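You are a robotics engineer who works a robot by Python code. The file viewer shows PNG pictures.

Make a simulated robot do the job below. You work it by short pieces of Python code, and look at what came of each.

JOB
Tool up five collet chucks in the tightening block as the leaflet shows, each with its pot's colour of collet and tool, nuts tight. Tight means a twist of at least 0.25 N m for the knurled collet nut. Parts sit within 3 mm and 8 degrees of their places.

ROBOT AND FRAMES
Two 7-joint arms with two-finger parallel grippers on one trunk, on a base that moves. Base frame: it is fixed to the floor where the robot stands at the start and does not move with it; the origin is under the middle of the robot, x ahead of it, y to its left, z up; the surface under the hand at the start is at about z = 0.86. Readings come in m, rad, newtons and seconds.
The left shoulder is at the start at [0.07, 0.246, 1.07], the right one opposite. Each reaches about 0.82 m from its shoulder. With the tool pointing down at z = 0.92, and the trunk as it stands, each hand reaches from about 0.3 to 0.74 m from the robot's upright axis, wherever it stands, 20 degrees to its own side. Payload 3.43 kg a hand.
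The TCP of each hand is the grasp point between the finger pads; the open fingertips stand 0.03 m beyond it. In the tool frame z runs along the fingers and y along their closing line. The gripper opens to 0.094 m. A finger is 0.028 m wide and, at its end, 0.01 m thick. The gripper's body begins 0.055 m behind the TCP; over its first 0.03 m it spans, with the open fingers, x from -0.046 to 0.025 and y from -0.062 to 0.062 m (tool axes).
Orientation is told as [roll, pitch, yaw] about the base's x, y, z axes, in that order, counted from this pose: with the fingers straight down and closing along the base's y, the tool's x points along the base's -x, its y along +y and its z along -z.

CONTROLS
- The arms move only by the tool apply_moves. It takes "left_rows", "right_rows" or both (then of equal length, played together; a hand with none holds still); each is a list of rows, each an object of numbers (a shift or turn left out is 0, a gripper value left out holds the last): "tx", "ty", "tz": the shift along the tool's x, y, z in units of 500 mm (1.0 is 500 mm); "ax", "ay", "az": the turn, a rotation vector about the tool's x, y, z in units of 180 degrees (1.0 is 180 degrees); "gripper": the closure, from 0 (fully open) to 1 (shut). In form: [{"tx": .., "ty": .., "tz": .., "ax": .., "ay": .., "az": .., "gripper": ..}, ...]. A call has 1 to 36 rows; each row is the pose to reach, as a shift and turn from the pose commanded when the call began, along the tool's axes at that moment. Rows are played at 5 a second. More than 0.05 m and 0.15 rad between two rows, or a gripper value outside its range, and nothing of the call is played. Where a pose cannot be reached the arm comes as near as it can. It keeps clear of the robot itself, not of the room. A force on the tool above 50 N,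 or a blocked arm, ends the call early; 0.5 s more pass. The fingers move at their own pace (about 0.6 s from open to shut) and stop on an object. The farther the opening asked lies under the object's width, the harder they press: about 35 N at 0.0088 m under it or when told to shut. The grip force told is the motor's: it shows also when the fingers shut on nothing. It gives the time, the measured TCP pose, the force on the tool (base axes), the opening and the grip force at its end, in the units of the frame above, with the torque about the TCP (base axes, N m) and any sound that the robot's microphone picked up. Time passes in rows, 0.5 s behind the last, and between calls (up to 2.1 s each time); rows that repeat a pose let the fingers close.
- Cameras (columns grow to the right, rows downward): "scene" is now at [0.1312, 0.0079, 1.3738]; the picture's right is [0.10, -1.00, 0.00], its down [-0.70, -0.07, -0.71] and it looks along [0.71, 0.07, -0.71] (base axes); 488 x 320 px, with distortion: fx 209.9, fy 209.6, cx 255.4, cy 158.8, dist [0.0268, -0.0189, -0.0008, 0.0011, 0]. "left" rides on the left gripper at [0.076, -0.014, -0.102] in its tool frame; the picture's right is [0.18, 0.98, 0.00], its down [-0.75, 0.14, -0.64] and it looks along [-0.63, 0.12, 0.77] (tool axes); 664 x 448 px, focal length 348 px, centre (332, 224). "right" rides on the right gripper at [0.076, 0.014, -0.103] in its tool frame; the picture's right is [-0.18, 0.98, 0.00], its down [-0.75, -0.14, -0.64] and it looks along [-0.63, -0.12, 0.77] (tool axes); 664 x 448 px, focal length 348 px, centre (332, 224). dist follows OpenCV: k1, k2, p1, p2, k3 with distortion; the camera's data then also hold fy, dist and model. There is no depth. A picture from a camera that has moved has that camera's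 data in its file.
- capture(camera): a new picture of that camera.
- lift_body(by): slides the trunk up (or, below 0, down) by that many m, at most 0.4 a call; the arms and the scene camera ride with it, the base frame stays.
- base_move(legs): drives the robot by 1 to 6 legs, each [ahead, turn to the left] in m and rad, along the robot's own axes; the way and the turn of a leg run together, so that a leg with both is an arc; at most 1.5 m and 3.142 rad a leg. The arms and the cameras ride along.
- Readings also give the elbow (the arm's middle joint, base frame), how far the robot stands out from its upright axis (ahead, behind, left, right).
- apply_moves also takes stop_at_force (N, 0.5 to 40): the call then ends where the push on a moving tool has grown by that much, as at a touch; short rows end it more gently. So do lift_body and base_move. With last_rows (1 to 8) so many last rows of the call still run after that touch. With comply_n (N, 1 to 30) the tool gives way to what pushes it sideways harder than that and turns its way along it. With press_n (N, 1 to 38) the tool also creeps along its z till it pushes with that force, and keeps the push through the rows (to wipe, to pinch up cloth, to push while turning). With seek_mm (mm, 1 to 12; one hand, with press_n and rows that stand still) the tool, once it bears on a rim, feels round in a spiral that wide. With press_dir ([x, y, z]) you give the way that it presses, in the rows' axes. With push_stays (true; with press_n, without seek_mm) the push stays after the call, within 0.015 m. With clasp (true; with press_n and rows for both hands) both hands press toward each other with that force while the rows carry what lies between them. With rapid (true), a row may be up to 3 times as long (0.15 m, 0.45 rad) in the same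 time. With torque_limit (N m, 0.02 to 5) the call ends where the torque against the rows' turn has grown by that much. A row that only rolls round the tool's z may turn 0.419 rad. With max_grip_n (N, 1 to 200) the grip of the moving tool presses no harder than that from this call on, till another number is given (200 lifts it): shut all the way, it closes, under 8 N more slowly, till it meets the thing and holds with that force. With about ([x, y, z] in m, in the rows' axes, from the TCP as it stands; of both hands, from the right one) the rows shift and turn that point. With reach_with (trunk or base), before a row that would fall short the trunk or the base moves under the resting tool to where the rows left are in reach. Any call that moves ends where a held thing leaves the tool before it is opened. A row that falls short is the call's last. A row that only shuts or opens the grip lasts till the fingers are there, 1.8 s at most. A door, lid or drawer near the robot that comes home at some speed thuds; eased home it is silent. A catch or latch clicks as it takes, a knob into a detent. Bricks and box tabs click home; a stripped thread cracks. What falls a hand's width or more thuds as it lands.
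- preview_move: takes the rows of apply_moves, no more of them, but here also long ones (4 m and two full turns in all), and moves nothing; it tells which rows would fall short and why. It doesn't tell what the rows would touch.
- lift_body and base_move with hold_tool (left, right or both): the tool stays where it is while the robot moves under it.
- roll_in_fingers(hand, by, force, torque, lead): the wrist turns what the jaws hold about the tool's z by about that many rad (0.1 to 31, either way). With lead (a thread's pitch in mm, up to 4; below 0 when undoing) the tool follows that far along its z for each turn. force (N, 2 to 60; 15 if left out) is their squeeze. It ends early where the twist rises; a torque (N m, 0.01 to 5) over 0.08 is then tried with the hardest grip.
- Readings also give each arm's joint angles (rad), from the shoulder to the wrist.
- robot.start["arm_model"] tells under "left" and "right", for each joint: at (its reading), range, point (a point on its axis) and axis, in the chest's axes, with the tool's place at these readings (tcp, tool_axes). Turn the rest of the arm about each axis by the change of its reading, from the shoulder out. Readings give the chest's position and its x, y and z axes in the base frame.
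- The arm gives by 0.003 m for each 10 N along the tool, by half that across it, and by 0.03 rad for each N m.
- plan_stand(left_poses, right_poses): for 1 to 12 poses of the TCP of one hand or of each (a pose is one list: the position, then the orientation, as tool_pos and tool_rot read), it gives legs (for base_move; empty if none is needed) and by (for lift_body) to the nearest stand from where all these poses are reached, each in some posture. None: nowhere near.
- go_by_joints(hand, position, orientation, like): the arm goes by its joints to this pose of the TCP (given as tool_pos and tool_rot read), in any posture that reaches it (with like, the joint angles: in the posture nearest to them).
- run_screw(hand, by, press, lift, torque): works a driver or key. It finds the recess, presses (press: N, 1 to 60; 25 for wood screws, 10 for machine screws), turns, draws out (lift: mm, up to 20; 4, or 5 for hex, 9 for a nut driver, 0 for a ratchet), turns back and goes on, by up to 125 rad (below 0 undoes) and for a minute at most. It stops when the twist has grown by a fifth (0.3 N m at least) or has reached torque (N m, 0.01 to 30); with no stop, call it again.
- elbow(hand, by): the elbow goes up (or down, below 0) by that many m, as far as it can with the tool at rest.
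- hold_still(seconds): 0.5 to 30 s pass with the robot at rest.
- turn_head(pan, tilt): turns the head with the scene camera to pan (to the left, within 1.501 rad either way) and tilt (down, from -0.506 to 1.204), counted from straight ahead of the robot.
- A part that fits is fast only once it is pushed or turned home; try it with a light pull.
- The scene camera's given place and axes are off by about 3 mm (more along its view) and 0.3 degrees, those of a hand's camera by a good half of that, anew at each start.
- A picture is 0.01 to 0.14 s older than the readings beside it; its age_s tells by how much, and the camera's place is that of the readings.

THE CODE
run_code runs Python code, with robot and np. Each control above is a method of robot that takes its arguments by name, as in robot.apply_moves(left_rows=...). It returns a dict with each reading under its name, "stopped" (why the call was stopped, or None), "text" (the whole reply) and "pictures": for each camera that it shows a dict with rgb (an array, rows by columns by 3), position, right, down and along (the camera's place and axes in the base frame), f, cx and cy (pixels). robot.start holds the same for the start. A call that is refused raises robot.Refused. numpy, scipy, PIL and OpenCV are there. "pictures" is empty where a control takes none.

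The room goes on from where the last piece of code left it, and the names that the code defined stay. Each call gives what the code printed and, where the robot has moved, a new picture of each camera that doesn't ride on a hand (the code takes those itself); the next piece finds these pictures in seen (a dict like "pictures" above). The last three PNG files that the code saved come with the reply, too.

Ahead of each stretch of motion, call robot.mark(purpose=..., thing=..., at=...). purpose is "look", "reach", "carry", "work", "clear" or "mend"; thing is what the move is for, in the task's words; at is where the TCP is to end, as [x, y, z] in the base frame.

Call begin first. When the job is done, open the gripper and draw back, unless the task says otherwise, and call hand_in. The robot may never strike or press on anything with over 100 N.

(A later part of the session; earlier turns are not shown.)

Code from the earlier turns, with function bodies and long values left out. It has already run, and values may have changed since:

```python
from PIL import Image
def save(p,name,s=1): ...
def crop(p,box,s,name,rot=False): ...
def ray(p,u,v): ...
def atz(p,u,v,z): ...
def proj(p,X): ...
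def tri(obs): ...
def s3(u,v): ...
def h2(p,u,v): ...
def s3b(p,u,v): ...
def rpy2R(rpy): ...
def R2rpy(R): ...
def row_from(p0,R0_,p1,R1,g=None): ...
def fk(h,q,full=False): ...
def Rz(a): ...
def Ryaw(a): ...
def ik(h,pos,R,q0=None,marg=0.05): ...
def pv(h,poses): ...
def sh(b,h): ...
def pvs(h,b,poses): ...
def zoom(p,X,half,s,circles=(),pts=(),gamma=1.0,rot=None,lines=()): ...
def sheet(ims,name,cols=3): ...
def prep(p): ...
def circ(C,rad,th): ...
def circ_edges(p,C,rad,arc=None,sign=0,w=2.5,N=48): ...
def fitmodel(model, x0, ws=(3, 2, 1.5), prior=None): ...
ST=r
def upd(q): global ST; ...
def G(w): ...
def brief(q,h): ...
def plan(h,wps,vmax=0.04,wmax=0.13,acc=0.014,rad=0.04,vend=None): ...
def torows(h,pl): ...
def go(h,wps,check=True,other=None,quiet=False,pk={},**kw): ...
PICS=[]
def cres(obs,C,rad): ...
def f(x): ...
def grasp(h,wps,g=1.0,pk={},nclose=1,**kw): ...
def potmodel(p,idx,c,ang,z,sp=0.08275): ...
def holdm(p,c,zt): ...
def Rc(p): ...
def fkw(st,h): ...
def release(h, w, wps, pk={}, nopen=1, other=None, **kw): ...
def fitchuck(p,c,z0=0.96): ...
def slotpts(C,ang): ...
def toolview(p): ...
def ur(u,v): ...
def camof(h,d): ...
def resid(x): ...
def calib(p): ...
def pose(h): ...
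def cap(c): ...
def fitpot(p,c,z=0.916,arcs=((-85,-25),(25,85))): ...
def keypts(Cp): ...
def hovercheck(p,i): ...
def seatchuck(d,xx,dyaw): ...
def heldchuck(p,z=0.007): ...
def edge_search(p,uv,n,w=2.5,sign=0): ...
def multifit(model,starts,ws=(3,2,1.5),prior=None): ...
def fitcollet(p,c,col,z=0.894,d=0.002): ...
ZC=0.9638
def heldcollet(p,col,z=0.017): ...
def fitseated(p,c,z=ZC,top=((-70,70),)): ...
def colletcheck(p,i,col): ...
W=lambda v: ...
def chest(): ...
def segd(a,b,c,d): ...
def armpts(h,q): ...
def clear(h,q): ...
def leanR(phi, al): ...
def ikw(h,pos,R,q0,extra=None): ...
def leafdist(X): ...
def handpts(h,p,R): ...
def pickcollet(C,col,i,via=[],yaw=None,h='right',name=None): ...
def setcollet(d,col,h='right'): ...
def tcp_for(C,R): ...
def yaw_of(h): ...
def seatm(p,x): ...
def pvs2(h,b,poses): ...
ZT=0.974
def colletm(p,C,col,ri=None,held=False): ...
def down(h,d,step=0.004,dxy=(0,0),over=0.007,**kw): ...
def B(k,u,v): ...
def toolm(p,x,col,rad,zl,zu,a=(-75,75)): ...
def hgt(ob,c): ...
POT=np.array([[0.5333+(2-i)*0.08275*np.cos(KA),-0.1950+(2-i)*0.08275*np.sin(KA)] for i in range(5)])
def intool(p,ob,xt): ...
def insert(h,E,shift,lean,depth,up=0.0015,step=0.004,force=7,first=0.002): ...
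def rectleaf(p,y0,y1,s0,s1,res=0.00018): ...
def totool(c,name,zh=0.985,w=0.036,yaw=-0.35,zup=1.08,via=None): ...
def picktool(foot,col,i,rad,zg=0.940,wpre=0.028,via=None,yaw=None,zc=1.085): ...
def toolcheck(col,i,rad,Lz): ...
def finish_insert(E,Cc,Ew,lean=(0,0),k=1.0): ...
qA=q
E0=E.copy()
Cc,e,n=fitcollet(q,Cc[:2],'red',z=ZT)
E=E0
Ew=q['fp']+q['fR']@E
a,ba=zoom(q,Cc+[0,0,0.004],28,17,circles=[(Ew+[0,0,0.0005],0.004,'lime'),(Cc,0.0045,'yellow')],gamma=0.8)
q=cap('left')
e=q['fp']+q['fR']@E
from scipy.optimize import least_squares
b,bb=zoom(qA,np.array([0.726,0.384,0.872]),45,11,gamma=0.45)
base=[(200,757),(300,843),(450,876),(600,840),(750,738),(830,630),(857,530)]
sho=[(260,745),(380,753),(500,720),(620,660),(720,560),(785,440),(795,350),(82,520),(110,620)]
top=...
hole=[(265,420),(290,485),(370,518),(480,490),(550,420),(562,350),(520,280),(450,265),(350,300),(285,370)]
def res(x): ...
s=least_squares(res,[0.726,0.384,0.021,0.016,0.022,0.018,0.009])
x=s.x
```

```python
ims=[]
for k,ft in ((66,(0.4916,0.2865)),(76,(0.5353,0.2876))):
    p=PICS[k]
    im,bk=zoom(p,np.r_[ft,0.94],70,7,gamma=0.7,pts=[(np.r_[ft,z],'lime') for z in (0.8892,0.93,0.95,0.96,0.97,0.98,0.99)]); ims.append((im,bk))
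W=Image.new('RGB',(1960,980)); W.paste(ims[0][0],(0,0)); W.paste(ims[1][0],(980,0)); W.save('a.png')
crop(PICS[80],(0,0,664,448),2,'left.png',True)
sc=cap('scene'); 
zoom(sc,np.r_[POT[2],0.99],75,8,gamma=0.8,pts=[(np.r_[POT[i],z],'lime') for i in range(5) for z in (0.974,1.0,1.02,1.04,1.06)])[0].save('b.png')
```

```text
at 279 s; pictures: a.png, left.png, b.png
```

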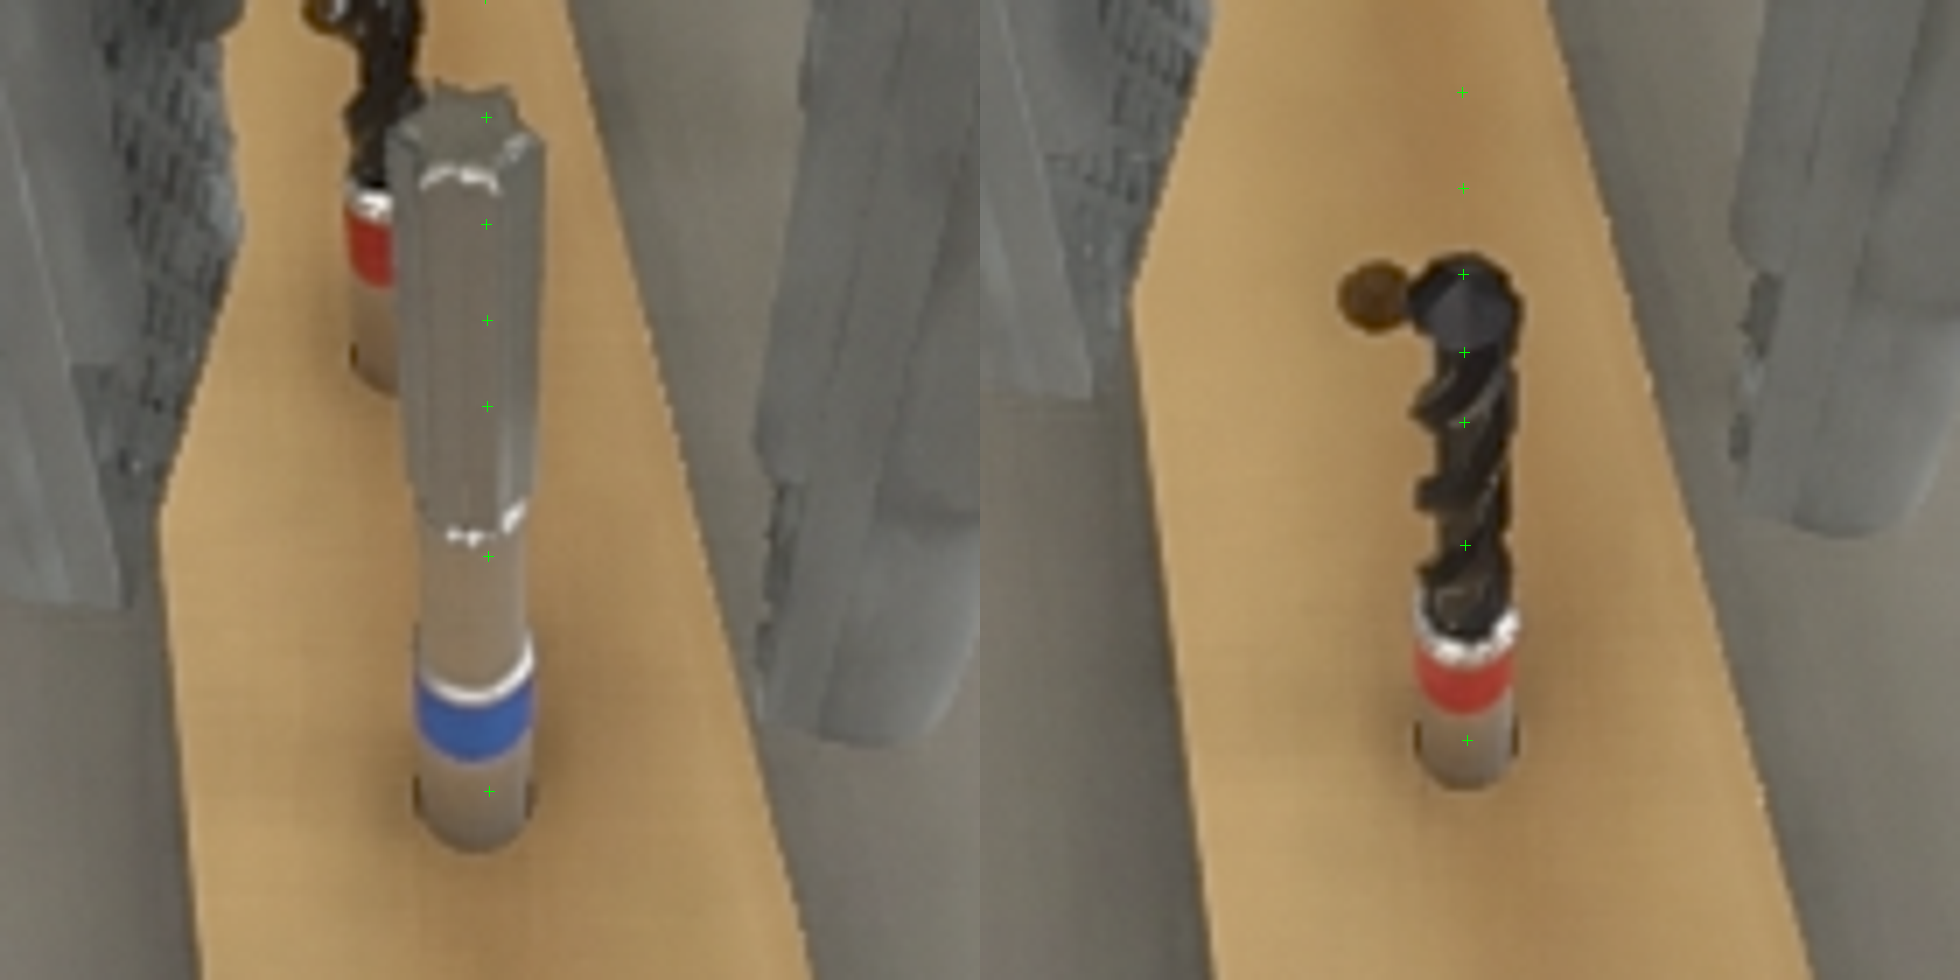

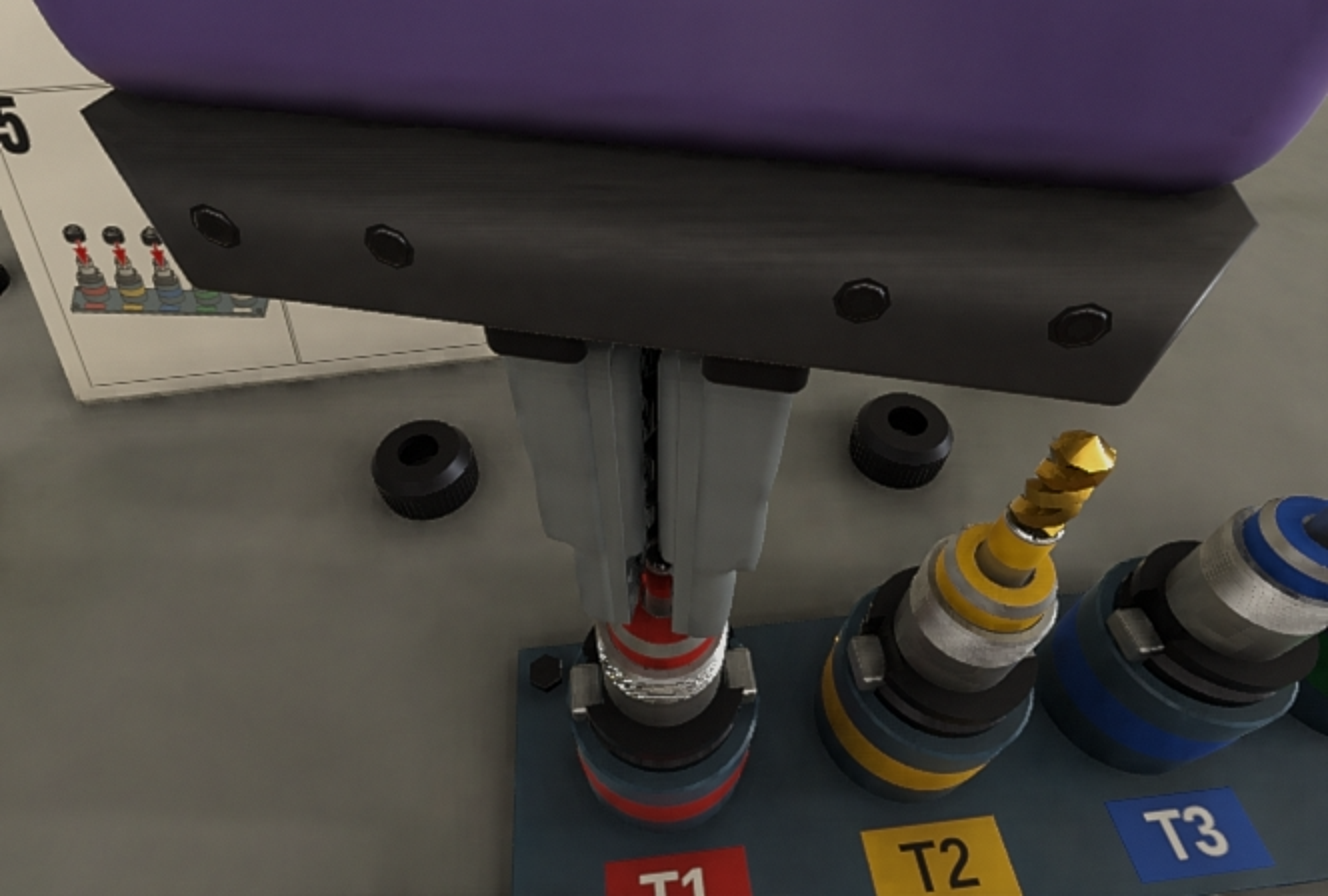

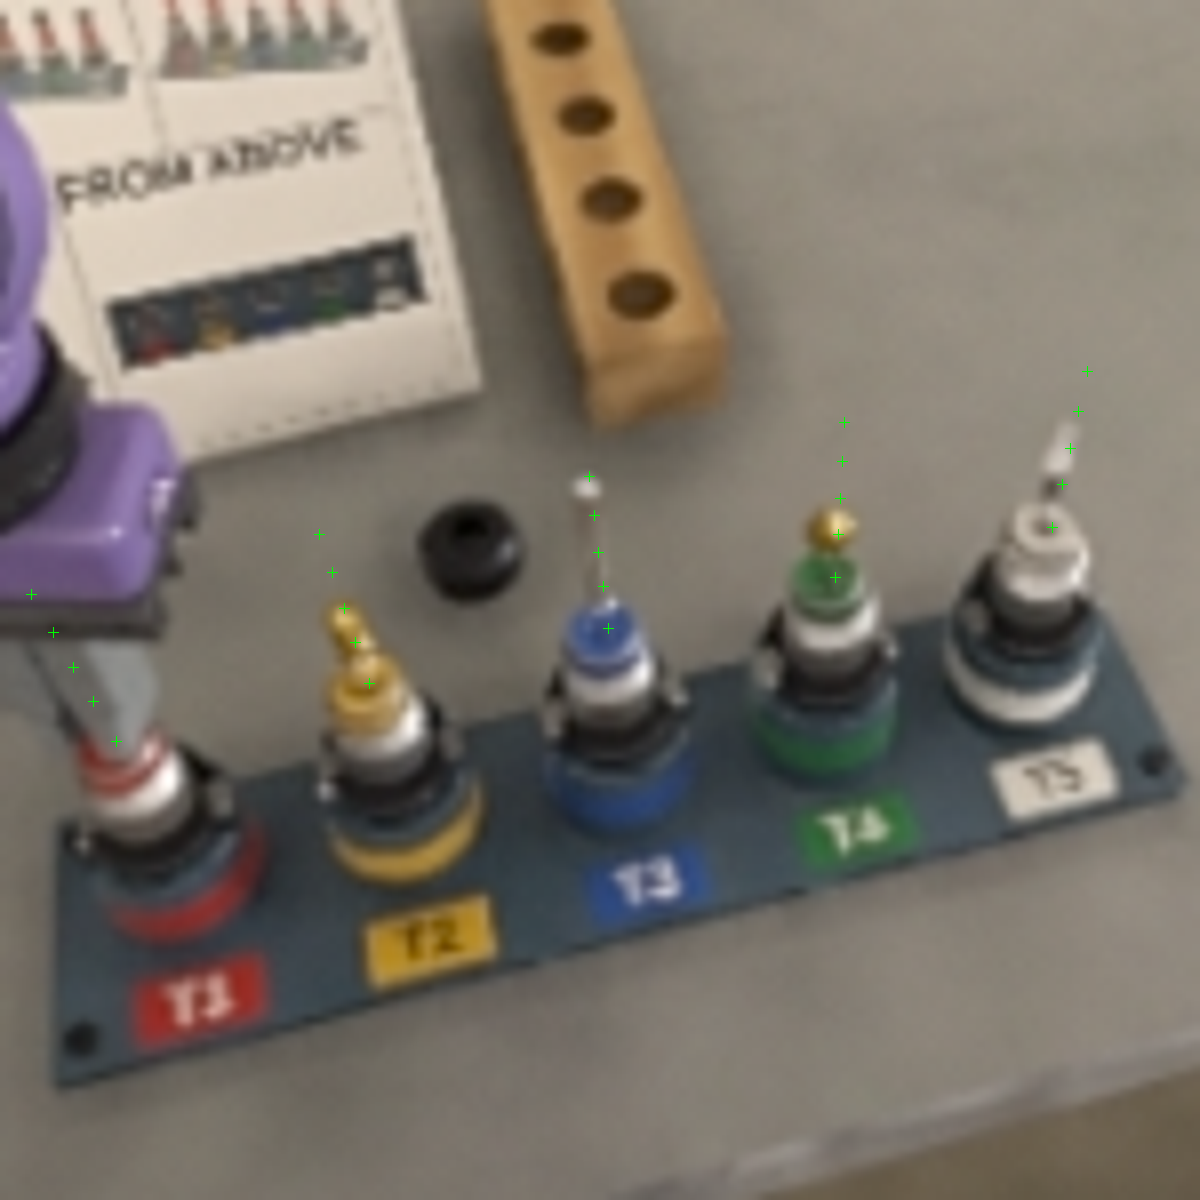

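```python
p=PICS[76]; tp,tR=p['fp'],p['fR']
def tray(p,u,v):
    o,d=ray(p,*ur(u,v)); return p['fR'].T@(o-p['fp']),p['fR'].T@d
def sym(p,a,b):
    (o,d1),(_,d2)=tray(p,*a),tray(p,*b)
    def f(t): 
        A=o+t[0]*d1;B=o+t[1]*d2; return [A[0]-B[0],A[2]-B[2],A[1]+B[1]]
    s=least_squares(f,[0.08,0.08]); return o+s.x[0]*d1,o+s.x[1]*d2
print('cam',tray(p,0,0)[0])
print('plate lower corners',sym(p,(195,287),(1124,405)))
print('plate upper corners',sym(p,(80,112),(1260,226)))
print('screws',sym(p,(215,226),(1080,326)),sym(p,(388,246),(862,300)))
for nm,uv in (('lower edge',(660,347)),('tipL',(560,611)),('tipR',(745,645))):
    o,d=tray(p,*uv); print(nm,[ (x,np.round(o+d*(x-o[0])/d[0],4)) for x in (0.025,0.02,0.014,0.01,0.007,0.0)])
    print('   y',[np.round(o+d*(y-o[1])/d[1],4) for y in (-0.018,0.018)])
zoom(p,tp+tR@[0,0,0.01],110,5,gamma=0.7)[0].save('a.png')
a,_=zoom(sc,np.array(ST['right_tool_pos'])+[0,0,0.04],70,8,gamma=0.7); a.save('b.png')
```

```text
cam [ 0.0743 -0.0141 -0.1021]
plate lower corners (array([ 0.022 ,  0.0485, -0.0543]), array([ 0.022 , -0.0485, -0.0543]))
plate upper corners (array([ 0.0224,  0.0485, -0.0737]), array([ 0.0224, -0.0485, -0.0736]))
screws (array([ 0.023 ,  0.0404, -0.0636]), array([ 0.023 , -0.0404, -0.0635])) (array([ 0.0229,  0.0222, -0.0635]), array([ 0.0229, -0.0222, -0.0635]))
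lower edge [(0.025, array([ 0.025 , -0.0045, -0.0569])), (0.02, array([ 0.02  , -0.0036, -0.0523])), (0.014, array([ 0.014 , -0.0024, -0.0469])), (0.01, array([ 0.01  , -0.0016, -0.0432])), (0.007, array([ 0.007 , -0.0011, -0.0405])), (0.0, array([ 0.    ,  0.0003, -0.034 ]))]
   y [array([ 0.0945, -0.018 , -0.1205]), array([-0.0913,  0.018 ,  0.0495])]
tipL [(0.025, array([0.025 , 0.0127, 0.0046])), (0.02, array([0.02  , 0.0154, 0.0154])), (0.014, array([0.014 , 0.0187, 0.0284])), (0.01, array([0.01  , 0.0209, 0.037 ])), (0.007, array([0.007 , 0.0225, 0.0435])), (0.0, array([0.    , 0.0263, 0.0586]))]
   y [array([ 0.0815, -0.018 , -0.1176]), array([0.0153, 0.018 , 0.0256])]
tipR [(0.025, array([ 0.025 , -0.0183,  0.0052])), (0.02, array([ 0.02  , -0.0188,  0.0161])), (0.014, array([ 0.014 , -0.0193,  0.0291])), (0.01, array([ 0.01  , -0.0196,  0.0378])), (0.007, array([ 0.007 , -0.0199,  0.0443])), (0.0, array([ 0.    , -0.0205,  0.0596]))]
   y [array([ 0.029 , -0.018 , -0.0034]), array([ 0.448 ,  0.018 , -0.9146])]
at 279 s; pictures: a.png, b.png
```

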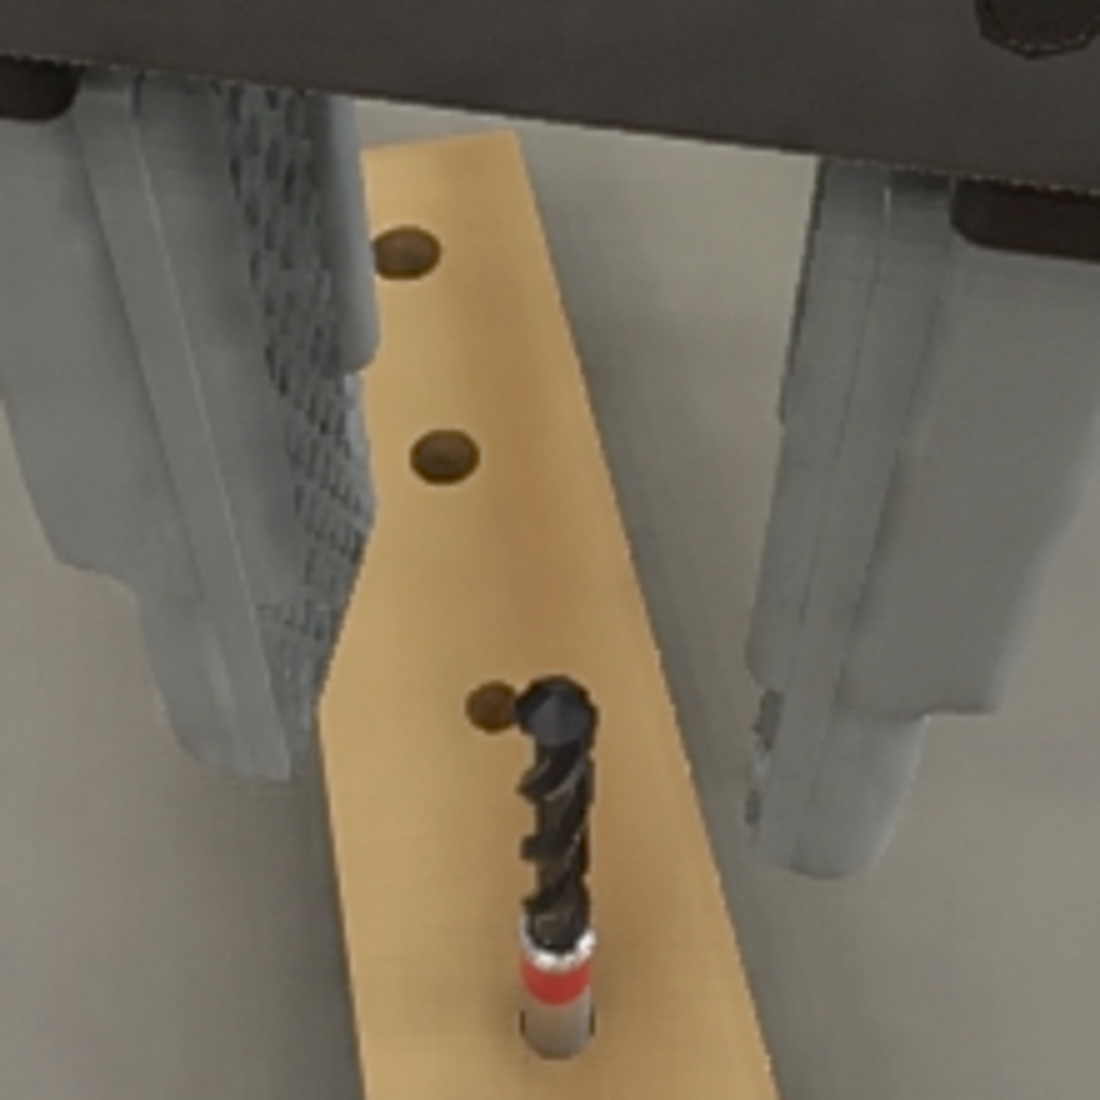

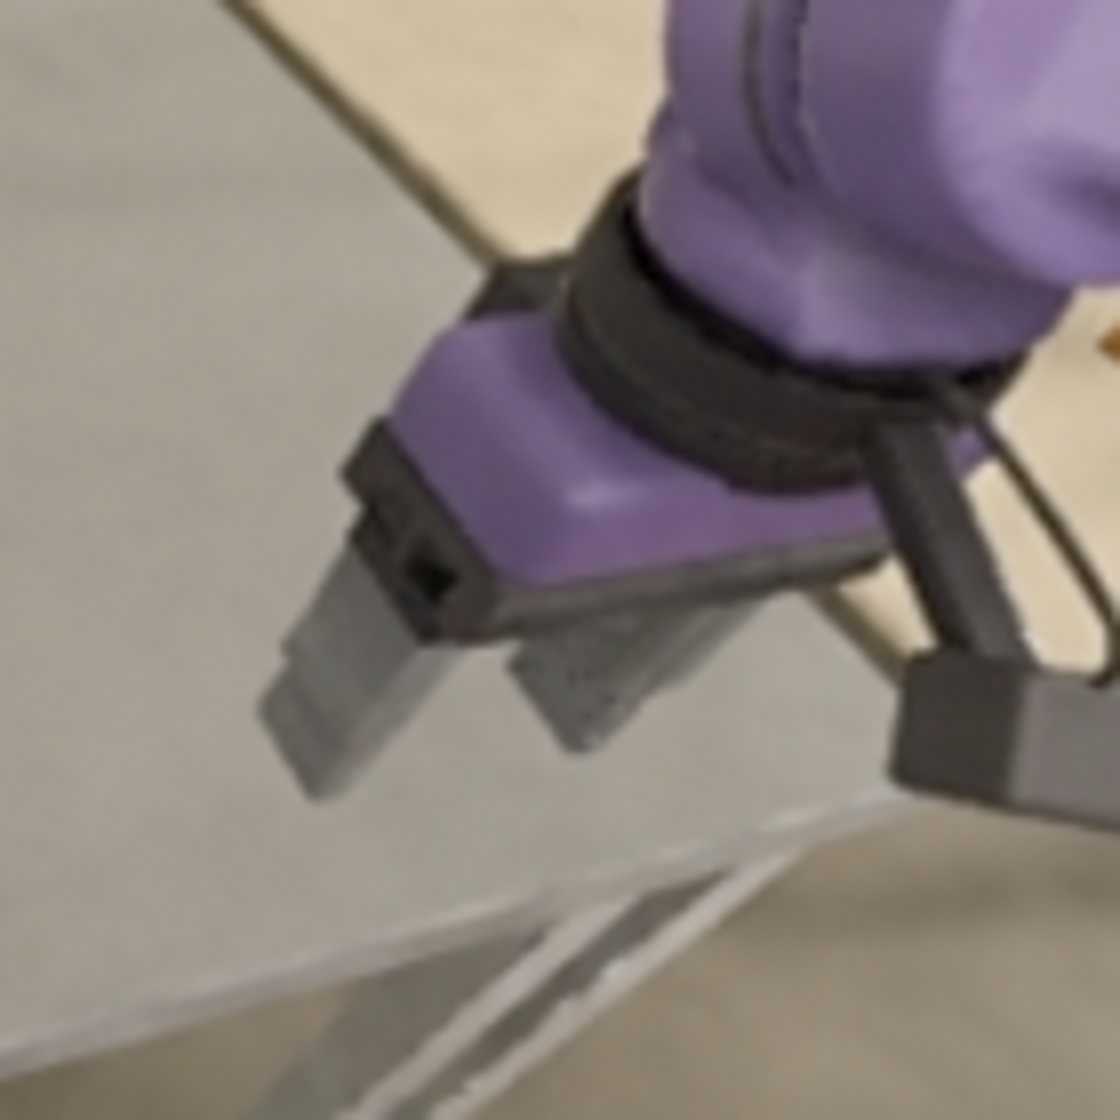

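```python
NR,NS,NH,NT,NO=0.022,0.0173,0.0223,0.018,0.009
def nutm(p,C,held=False):
    C=np.array(C,float); up=lambda h:C+[0,0,h]
    if held: return [(p,C,NR,(-38,38),1),(p,up(NH),NO,None,0),(p,up(NH),NT,(-40,40),0)]
    return [(p,C,NR,(-75,75),1),(p,up(NH),NT,(155,205),1),(p,up(NS),NR,(100,135),1),(p,up(NS),NR,(-135,-100),1)]
def nutc(C,col='lime'):
    C=np.array(C,float); return [(C,NR,col),(C+[0,0,NS],NR,col),(C+[0,0,NH],NT,col),(C+[0,0,NH],NO,col)]
def fitnut(p,c,z=0.86,d=0.002):
    x,e,n=multifit(lambda x:nutm(p,[x[0],x[1],z]),[(c[0]+a,c[1]+b) for a in (-d,0,d) for b in (-d,0,d)]); return np.r_[x,z],round(e,2),n
NUT={}
ims=[]
for nm,c,p in (('D',(0.678,0.055),PICS[80]),('E',(0.657,-0.165),PICS[80]),('A',(0.7273,0.3853),qA)):
    C,e,n=fitnut(p,c,d=0.003); print(nm,C,e,n); NUT[nm]=C
    ims.append(zoom(p,C+[0,0,0.011],42,7,gamma=0.5,circles=nutc(C))[0])
W=Image.new('RGB',(588*3,588)); [W.paste(im,(588*i,0)) for i,im in enumerate(ims)]; W.save('a.png')
```

```text
D [0.6803 0.0535 0.86  ] 0.2 188
E [ 0.6597 -0.1648  0.86  ] 0.25 192
A [0.7272 0.3853 0.86  ] 0.21 192
at 279 s; pictures: a.png
```

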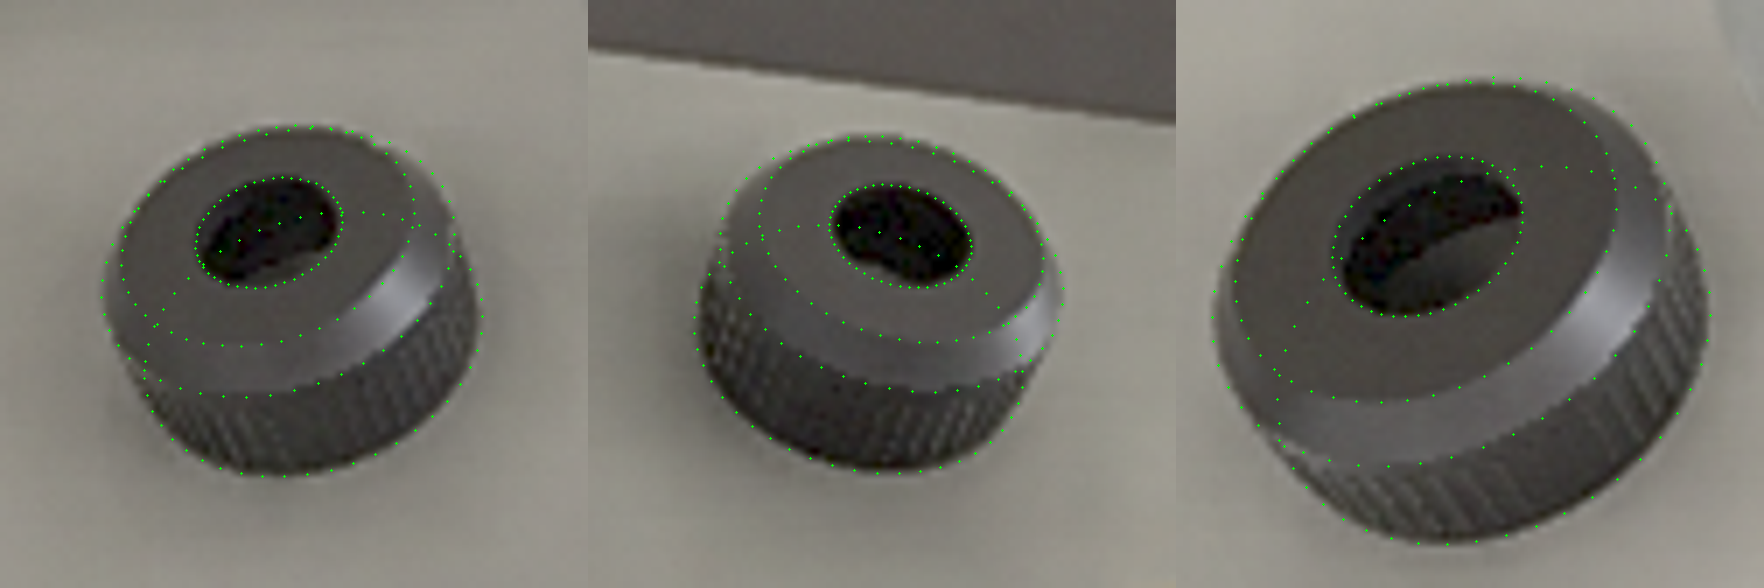

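```python
def tonut(nm,pre,yaw=-0.35,zh=0.918,w=0.066,w0=None,vmax=0.044,rel=True,**kw):
    c=NUT[nm]
    robot.mark(purpose='reach',thing='collet nut',at=[c[0],c[1],0.898])
    wps=pre+[dict(p=(c[0],c[1],zh+0.06),yaw=yaw,w=w,r=0.035),dict(p=(c[0],c[1],zh),yaw=yaw,w=w)]
    if rel: release('left',w0,wps,pk=dict(vmax=vmax),**kw)
    else: go('left',wps,pk=dict(vmax=vmax),**kw)
    q=cap('left'); C,e,n=fitnut(q,c,d=0.003); print(C,e,n,'off',C-q['fp'])
    crop(q,(0,0,664,448),2,'left.png',True); zoom(q,C+[0,0,0.011],75,6,gamma=0.5,circles=nutc(C))[0].save('a.png')
    return q,C
p,_=pose('left')
q,C=tonut('D',[dict(p=(p[0]+0.008,p[1]-0.003,1.085),r=0.025),dict(p=(0.635,0.02,1.06),w=0.06,r=0.05)],w0=0.034)
```

```text
left t 282.4 pos [0.6784, 0.0532, 0.9171] rot [-0.003, -0.001, -0.346] F [-0.2, 0.1, 0.2] T [-0.01, 0.02, 0.06] w 0.0653 g 0.0 q [1.545, 1.147, 1.429, 1.745, -1.094, -1.689, 1.103] STOP: None
    ["left joints allow a turn about the tool's z of: [4.189, -1.92]"]
[0.6776 0.0534 0.86  ] 0.26 177 off [-0.0001 -0.0001 -0.057 ]
at 282 s; pictures: scene, left.png, a.png
```

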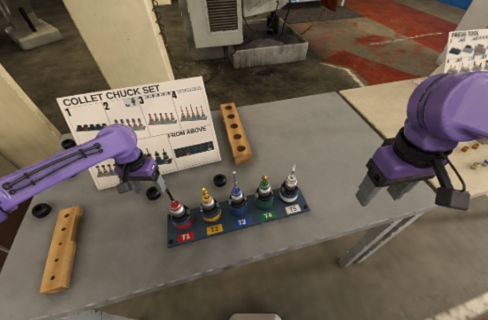

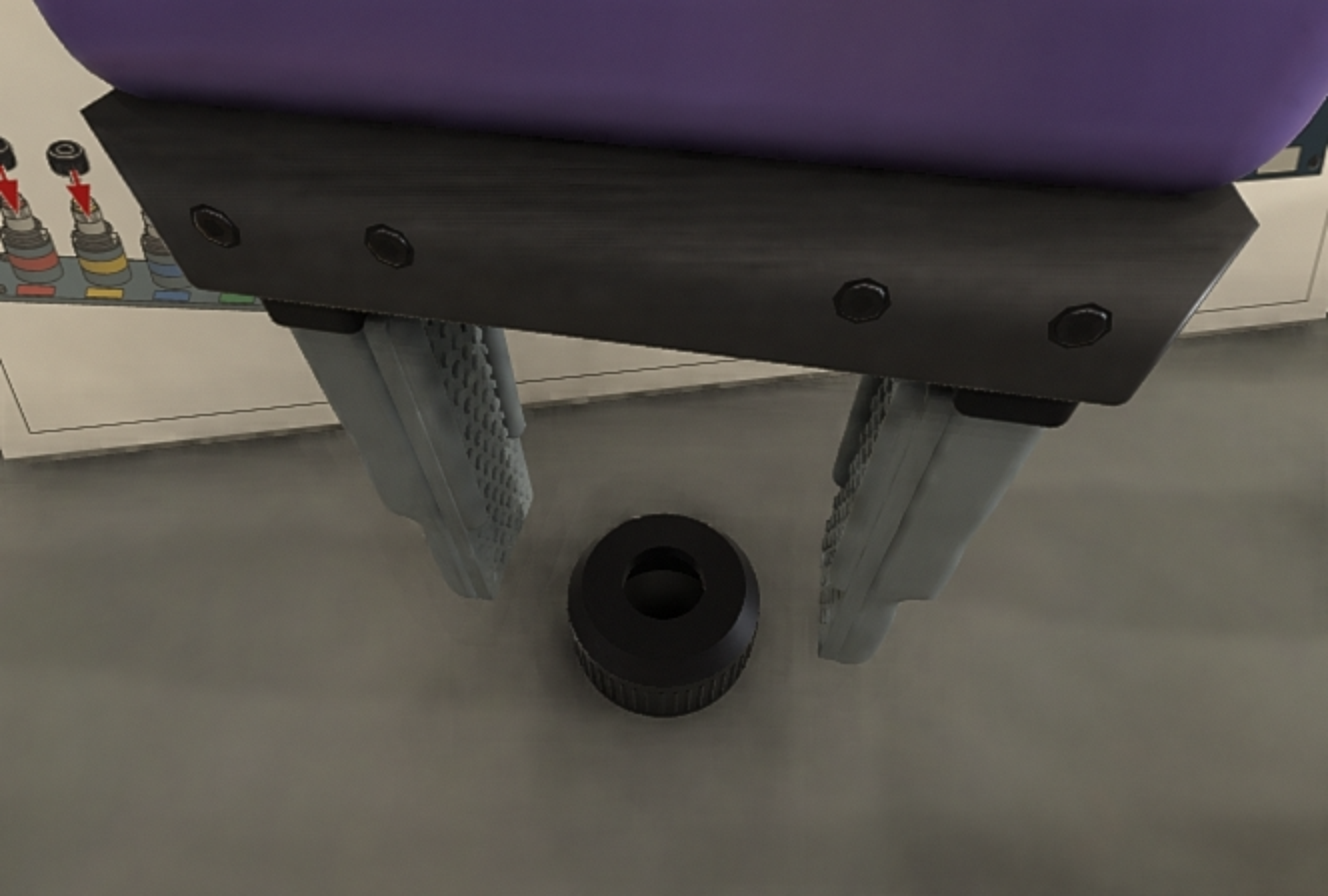

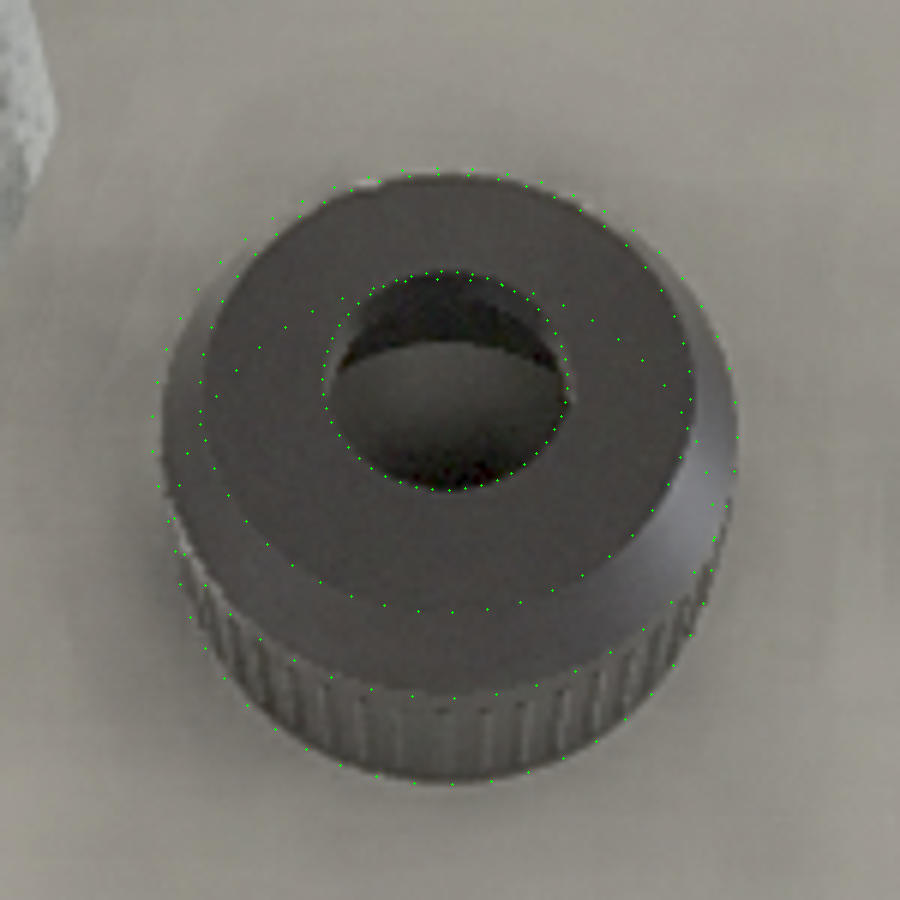

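```python
qD=q
def m(x,p=q):
    C=np.array([x[0],x[1],0.86]); R=x[2]; up=lambda h:C+[0,0,h]
    return [(p,C,R,(-75,75),1),(p,up(x[4]),x[5],(160,200),1),(p,up(x[3]),R,(85,135),1),(p,up(x[3]),R,(-135,-85),1),(p,up(x[4]),x[6],(-60,60),1),(p,up(x[4]),x[6],(130,230),1)]
x,e,n=fitmodel(m,[C[0],C[1],0.0215,0.0173,0.0223,0.018,0.0088],prior=lambda x:[(x[4]-x[3]-0.005)*500]); print(np.round(x,5),e,n)
for p_,c in ((qA,NUT['A']),(PICS[80],NUT['D']),(PICS[80],NUT['E'])):
    x_,e,n=fitmodel(lambda x:m(x,p_),[c[0],c[1],0.0215,0.0173,0.0223,0.018,0.0088],prior=lambda x:[(x[4]-x[3]-0.005)*500]); print(np.round(x_,5),e,n)
zoom(q,C+[0,0,0.011],75,6,gamma=0.5,circles=[(c[1],c[2],'lime') for c in m(x)])[0].save('a.png')
```

```text
[0.6772 0.0531 0.0216 0.0179 0.023  0.0179 0.0089] 0.09715836861036312 283
[0.7268 0.3852 0.0216 0.0176 0.023  0.0179 0.0089] 0.08000408917797448 289
[0.6798 0.0537 0.0215 0.0174 0.023  0.0177 0.0088] 0.08121771682710544 286
[ 0.6595 -0.1649  0.0217  0.017   0.0228  0.0177  0.0086] 0.09832379480761877 287
at 282 s; pictures: a.png
```

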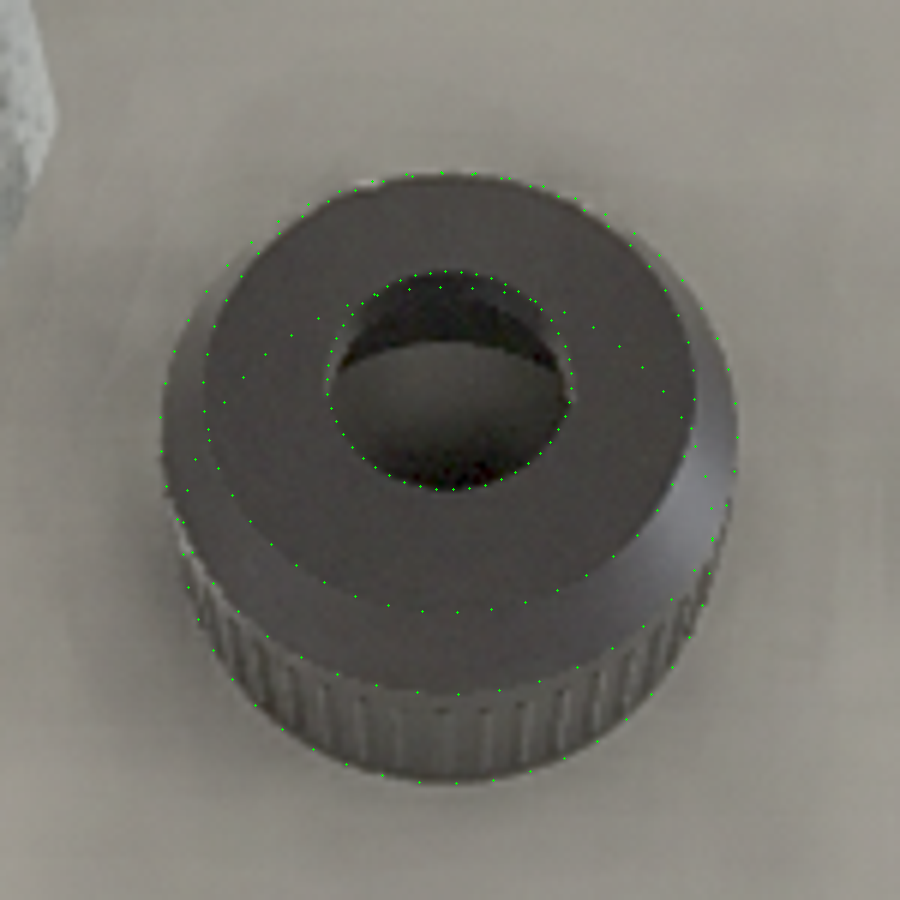

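```python
NR,NS,NH,NT,NO=0.0216,0.0177,0.023,0.0179,0.0089
def nutm(p,C,held=False):
    C=np.array(C,float); up=lambda h:C+[0,0,h]
    if held: return [(p,C,NR,(-40,40),1),(p,up(NH),NO,(-60,60),1),(p,up(NH),NO,(130,230),1)]
    return [(p,C,NR,(-75,75),1),(p,up(NH),NT,(160,200),1),(p,up(NS),NR,(85,135),1),(p,up(NS),NR,(-135,-85),1),(p,up(NH),NO,(-60,60),1),(p,up(NH),NO,(130,230),1)]
TIP=[1.044,1.020,1.054,1.012,1.033]
def grabnut(C,zg=0.898):
    y0=yaw_of('left')
    grasp('left',[dict(p=(C[0],C[1],zg),yaw=y0,w=0.058)],pk=dict(vmax=0.012))
    g=cap('left'); Lz=g['fp'][2]-0.86; print('nut bottom below TCP',Lz); assert ST['left_width']>0.035
    x,e,n=multifit(lambda x:nutm(g,[x[0],x[1],0.86],True),[g['fp'][:2]+[a,0] for a in (-0.002,0,0.002)])
    N=g['fR'].T@(np.r_[x,0.86]-g['fp']); print('nut in tool frame',N,e,n)
    zoom(g,np.r_[x,0.871],75,6,gamma=0.5,circles=nutc(np.r_[x,0.86]))[0].save('b.png')
    return g,N
C,e,n=fitnut(qD,C[:2]); print(C,e,n)
g,N=grabnut(C)
robot.mark(purpose='carry',thing='collet nut over the red tool onto the chuck in T1',at=[POT[0][0],POT[0][1],1.002])
p,_=pose('left'); zc=TIP[0]+N[2]+0.012
go('left',[dict(p=(p[0],p[1],0.99),r=0.05),dict(p=(0.62,0.015,zc+0.01),r=0.05),dict(p=(POT[0][0]-0.001,POT[0][1]-0.002,zc+0.008),r=0.008),dict(p=(POT[0][0]-0.001,POT[0][1]-0.002,zc-0.004))],pk=dict(vmax=0.04,acc=0.01))
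q=cap('left'); crop(q,(0,0,664,448),2,'left.png',True)
Cc,e,n=fitcollet(q,POT[0],'red',z=ZT); Nw=q['fp']+q['fR']@N; print(Cc,e,n,'nut',Nw,'shift',Cc-Nw)
zoom(q,Nw+[0,0,-0.02],85,6,gamma=0.55,circles=nutc(Nw)+[(m[1],m[2],'red') for m in colletm(q,Cc,'red')])[0].save('a.png')
```

```text
[0.6772 0.0531 0.86  ] 0.1 282
left t 284.3 pos [0.6792, 0.0538, 0.8986] rot [-0.003, 0.0, -0.346] F [0.4, 0.1, 0.7] T [0.02, 0.02, -0.01] w 0.0403 g 34.6 q [1.518, 1.134, 1.407, 1.728, -1.133, -1.634, 1.079] STOP: None
    ["left joints allow a turn about the tool's z of: [4.189, -1.92]"]
nut bottom below TCP 0.03858537298048148
nut in tool frame [ 0.0002 -0.0001  0.0386] 0.2096818643266788 144
left t 287.4 pos [0.5424, -0.0314, 1.0904] rot [0.003, -0.004, -0.347] F [0.6, -0.3, -2.2] T [-0.01, -0.06, 0.0] w 0.0402 g 34.6 q [1.962, 1.075, 1.487, 2.15, -0.569, -2.084, 1.78] STOP: None
    ["left joints allow a turn about the tool's z of: [5.411, -2.094]"]
[ 0.544  -0.0321  0.974 ] 0.21 130 nut [ 0.5424 -0.0322  1.0515] shift [ 0.0017  0.0001 -0.0775]
at 287 s; pictures: scene, b.png, left.png, a.png
```

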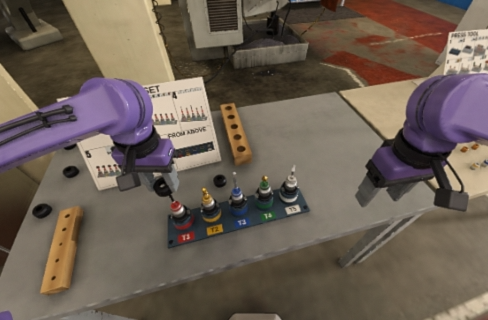

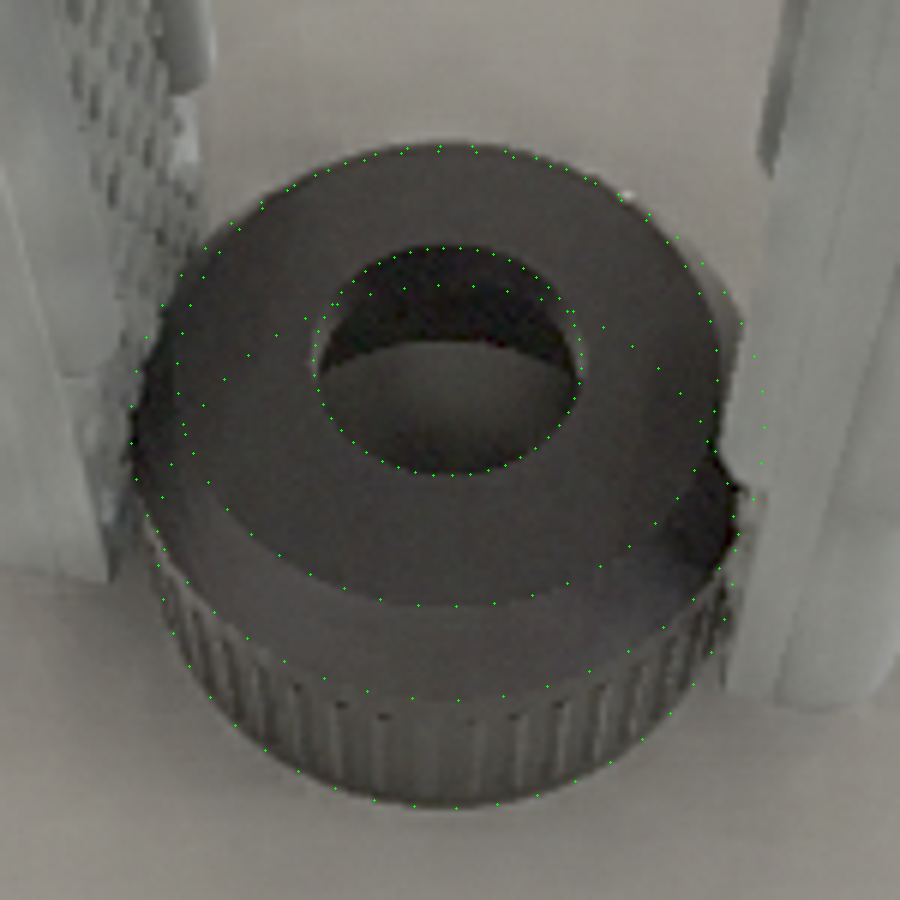

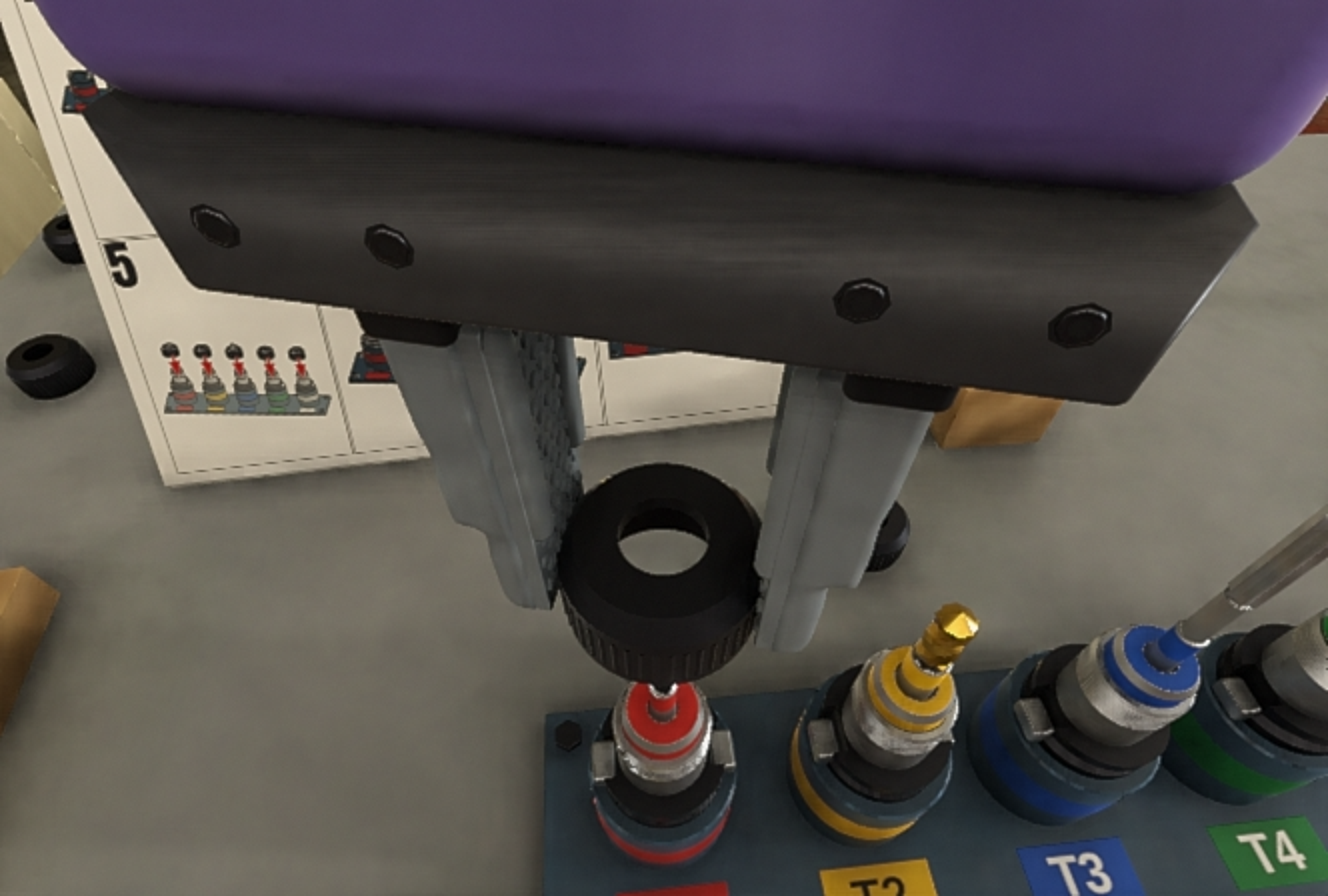

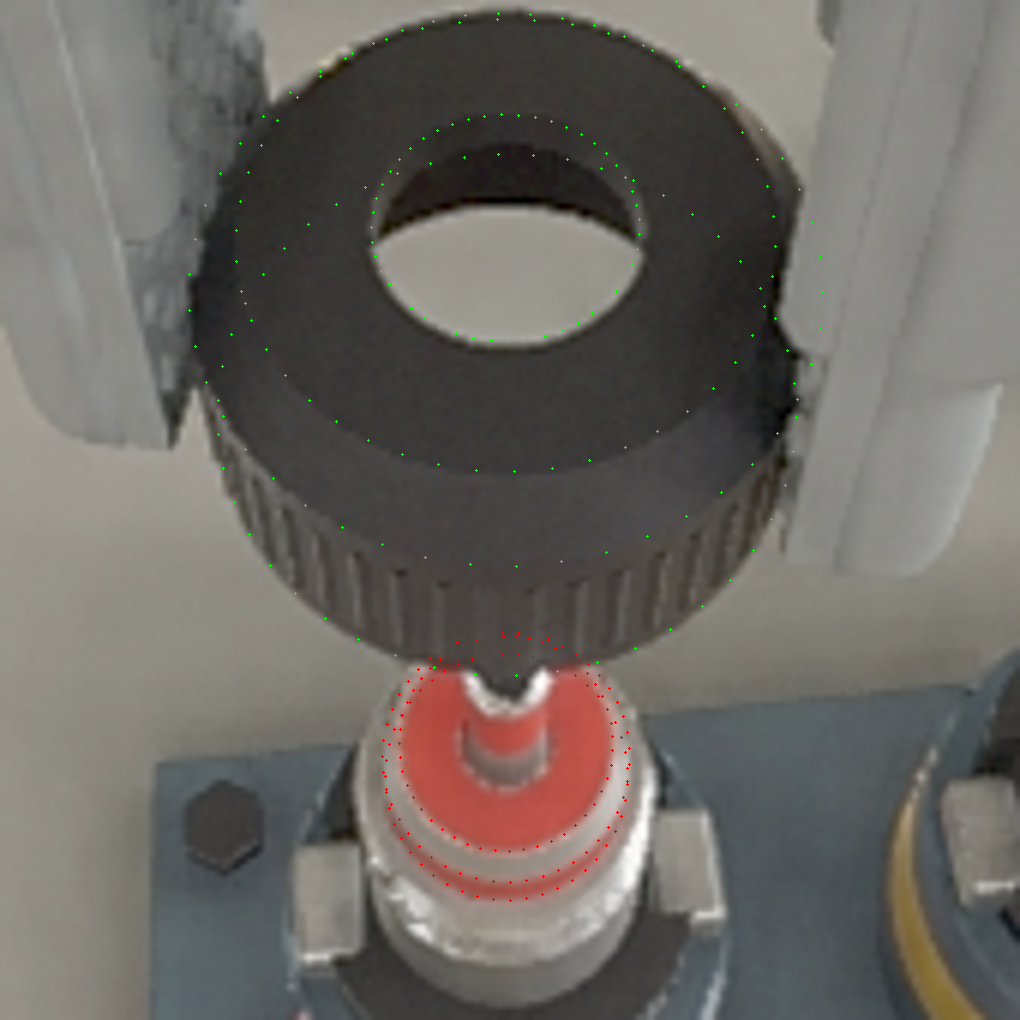

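```python
def nutcheck(N,c,z0=None):
    q=cap('left'); Nw=q['fp']+q['fR']@N
    x,e,n=multifit(lambda x:[(q,[x[0],x[1],ZC-0.0292],0.0161,(-55,55),-1)],[(c[0]+a,c[1]+b) for a in (-0.002,0,0.002) for b in (-0.001,0.001)])
    Cb=np.r_[x,ZC-0.0292]; print('chuck',Cb,round(e,2),n,'nut',Nw,'shift',(Cb-Nw)[:2],'tilt',R2rpy(q['fR']))
    zoom(q,Nw+[0,0,-0.012],85,6,gamma=0.55,circles=nutc(Nw)+[(Cb,0.0161,'red')])[0].save('a.png')
    return q,Cb,Nw
down('left',Nw[2]-0.970,step=0.005,dxy=(Cc-Nw)[:2]*0.85,over=0.01,stop_at_force=6)
q,Cb,Nw=nutcheck(N,Cc)
```

```text
left t 291.3 pos [0.5437, -0.0327, 1.0081] rot [0.005, -0.004, -0.347] F [-0.3, -0.4, -1.2] T [0.0, -0.01, 0.0] w 0.0402 g 34.5 q [1.778, 1.101, 1.435, 2.204, -0.866, -1.892, 1.689] STOP: None
    ["left joints allow a turn about the tool's z of: [5.236, -1.396]"]
chuck [ 0.5437 -0.0321  0.9346] 0.05 48 nut [ 0.5432 -0.0329  0.9693] shift [0.0005 0.0008] tilt [ 0.0035 -0.004  -0.3465]
at 291 s; pictures: scene, a.png
```

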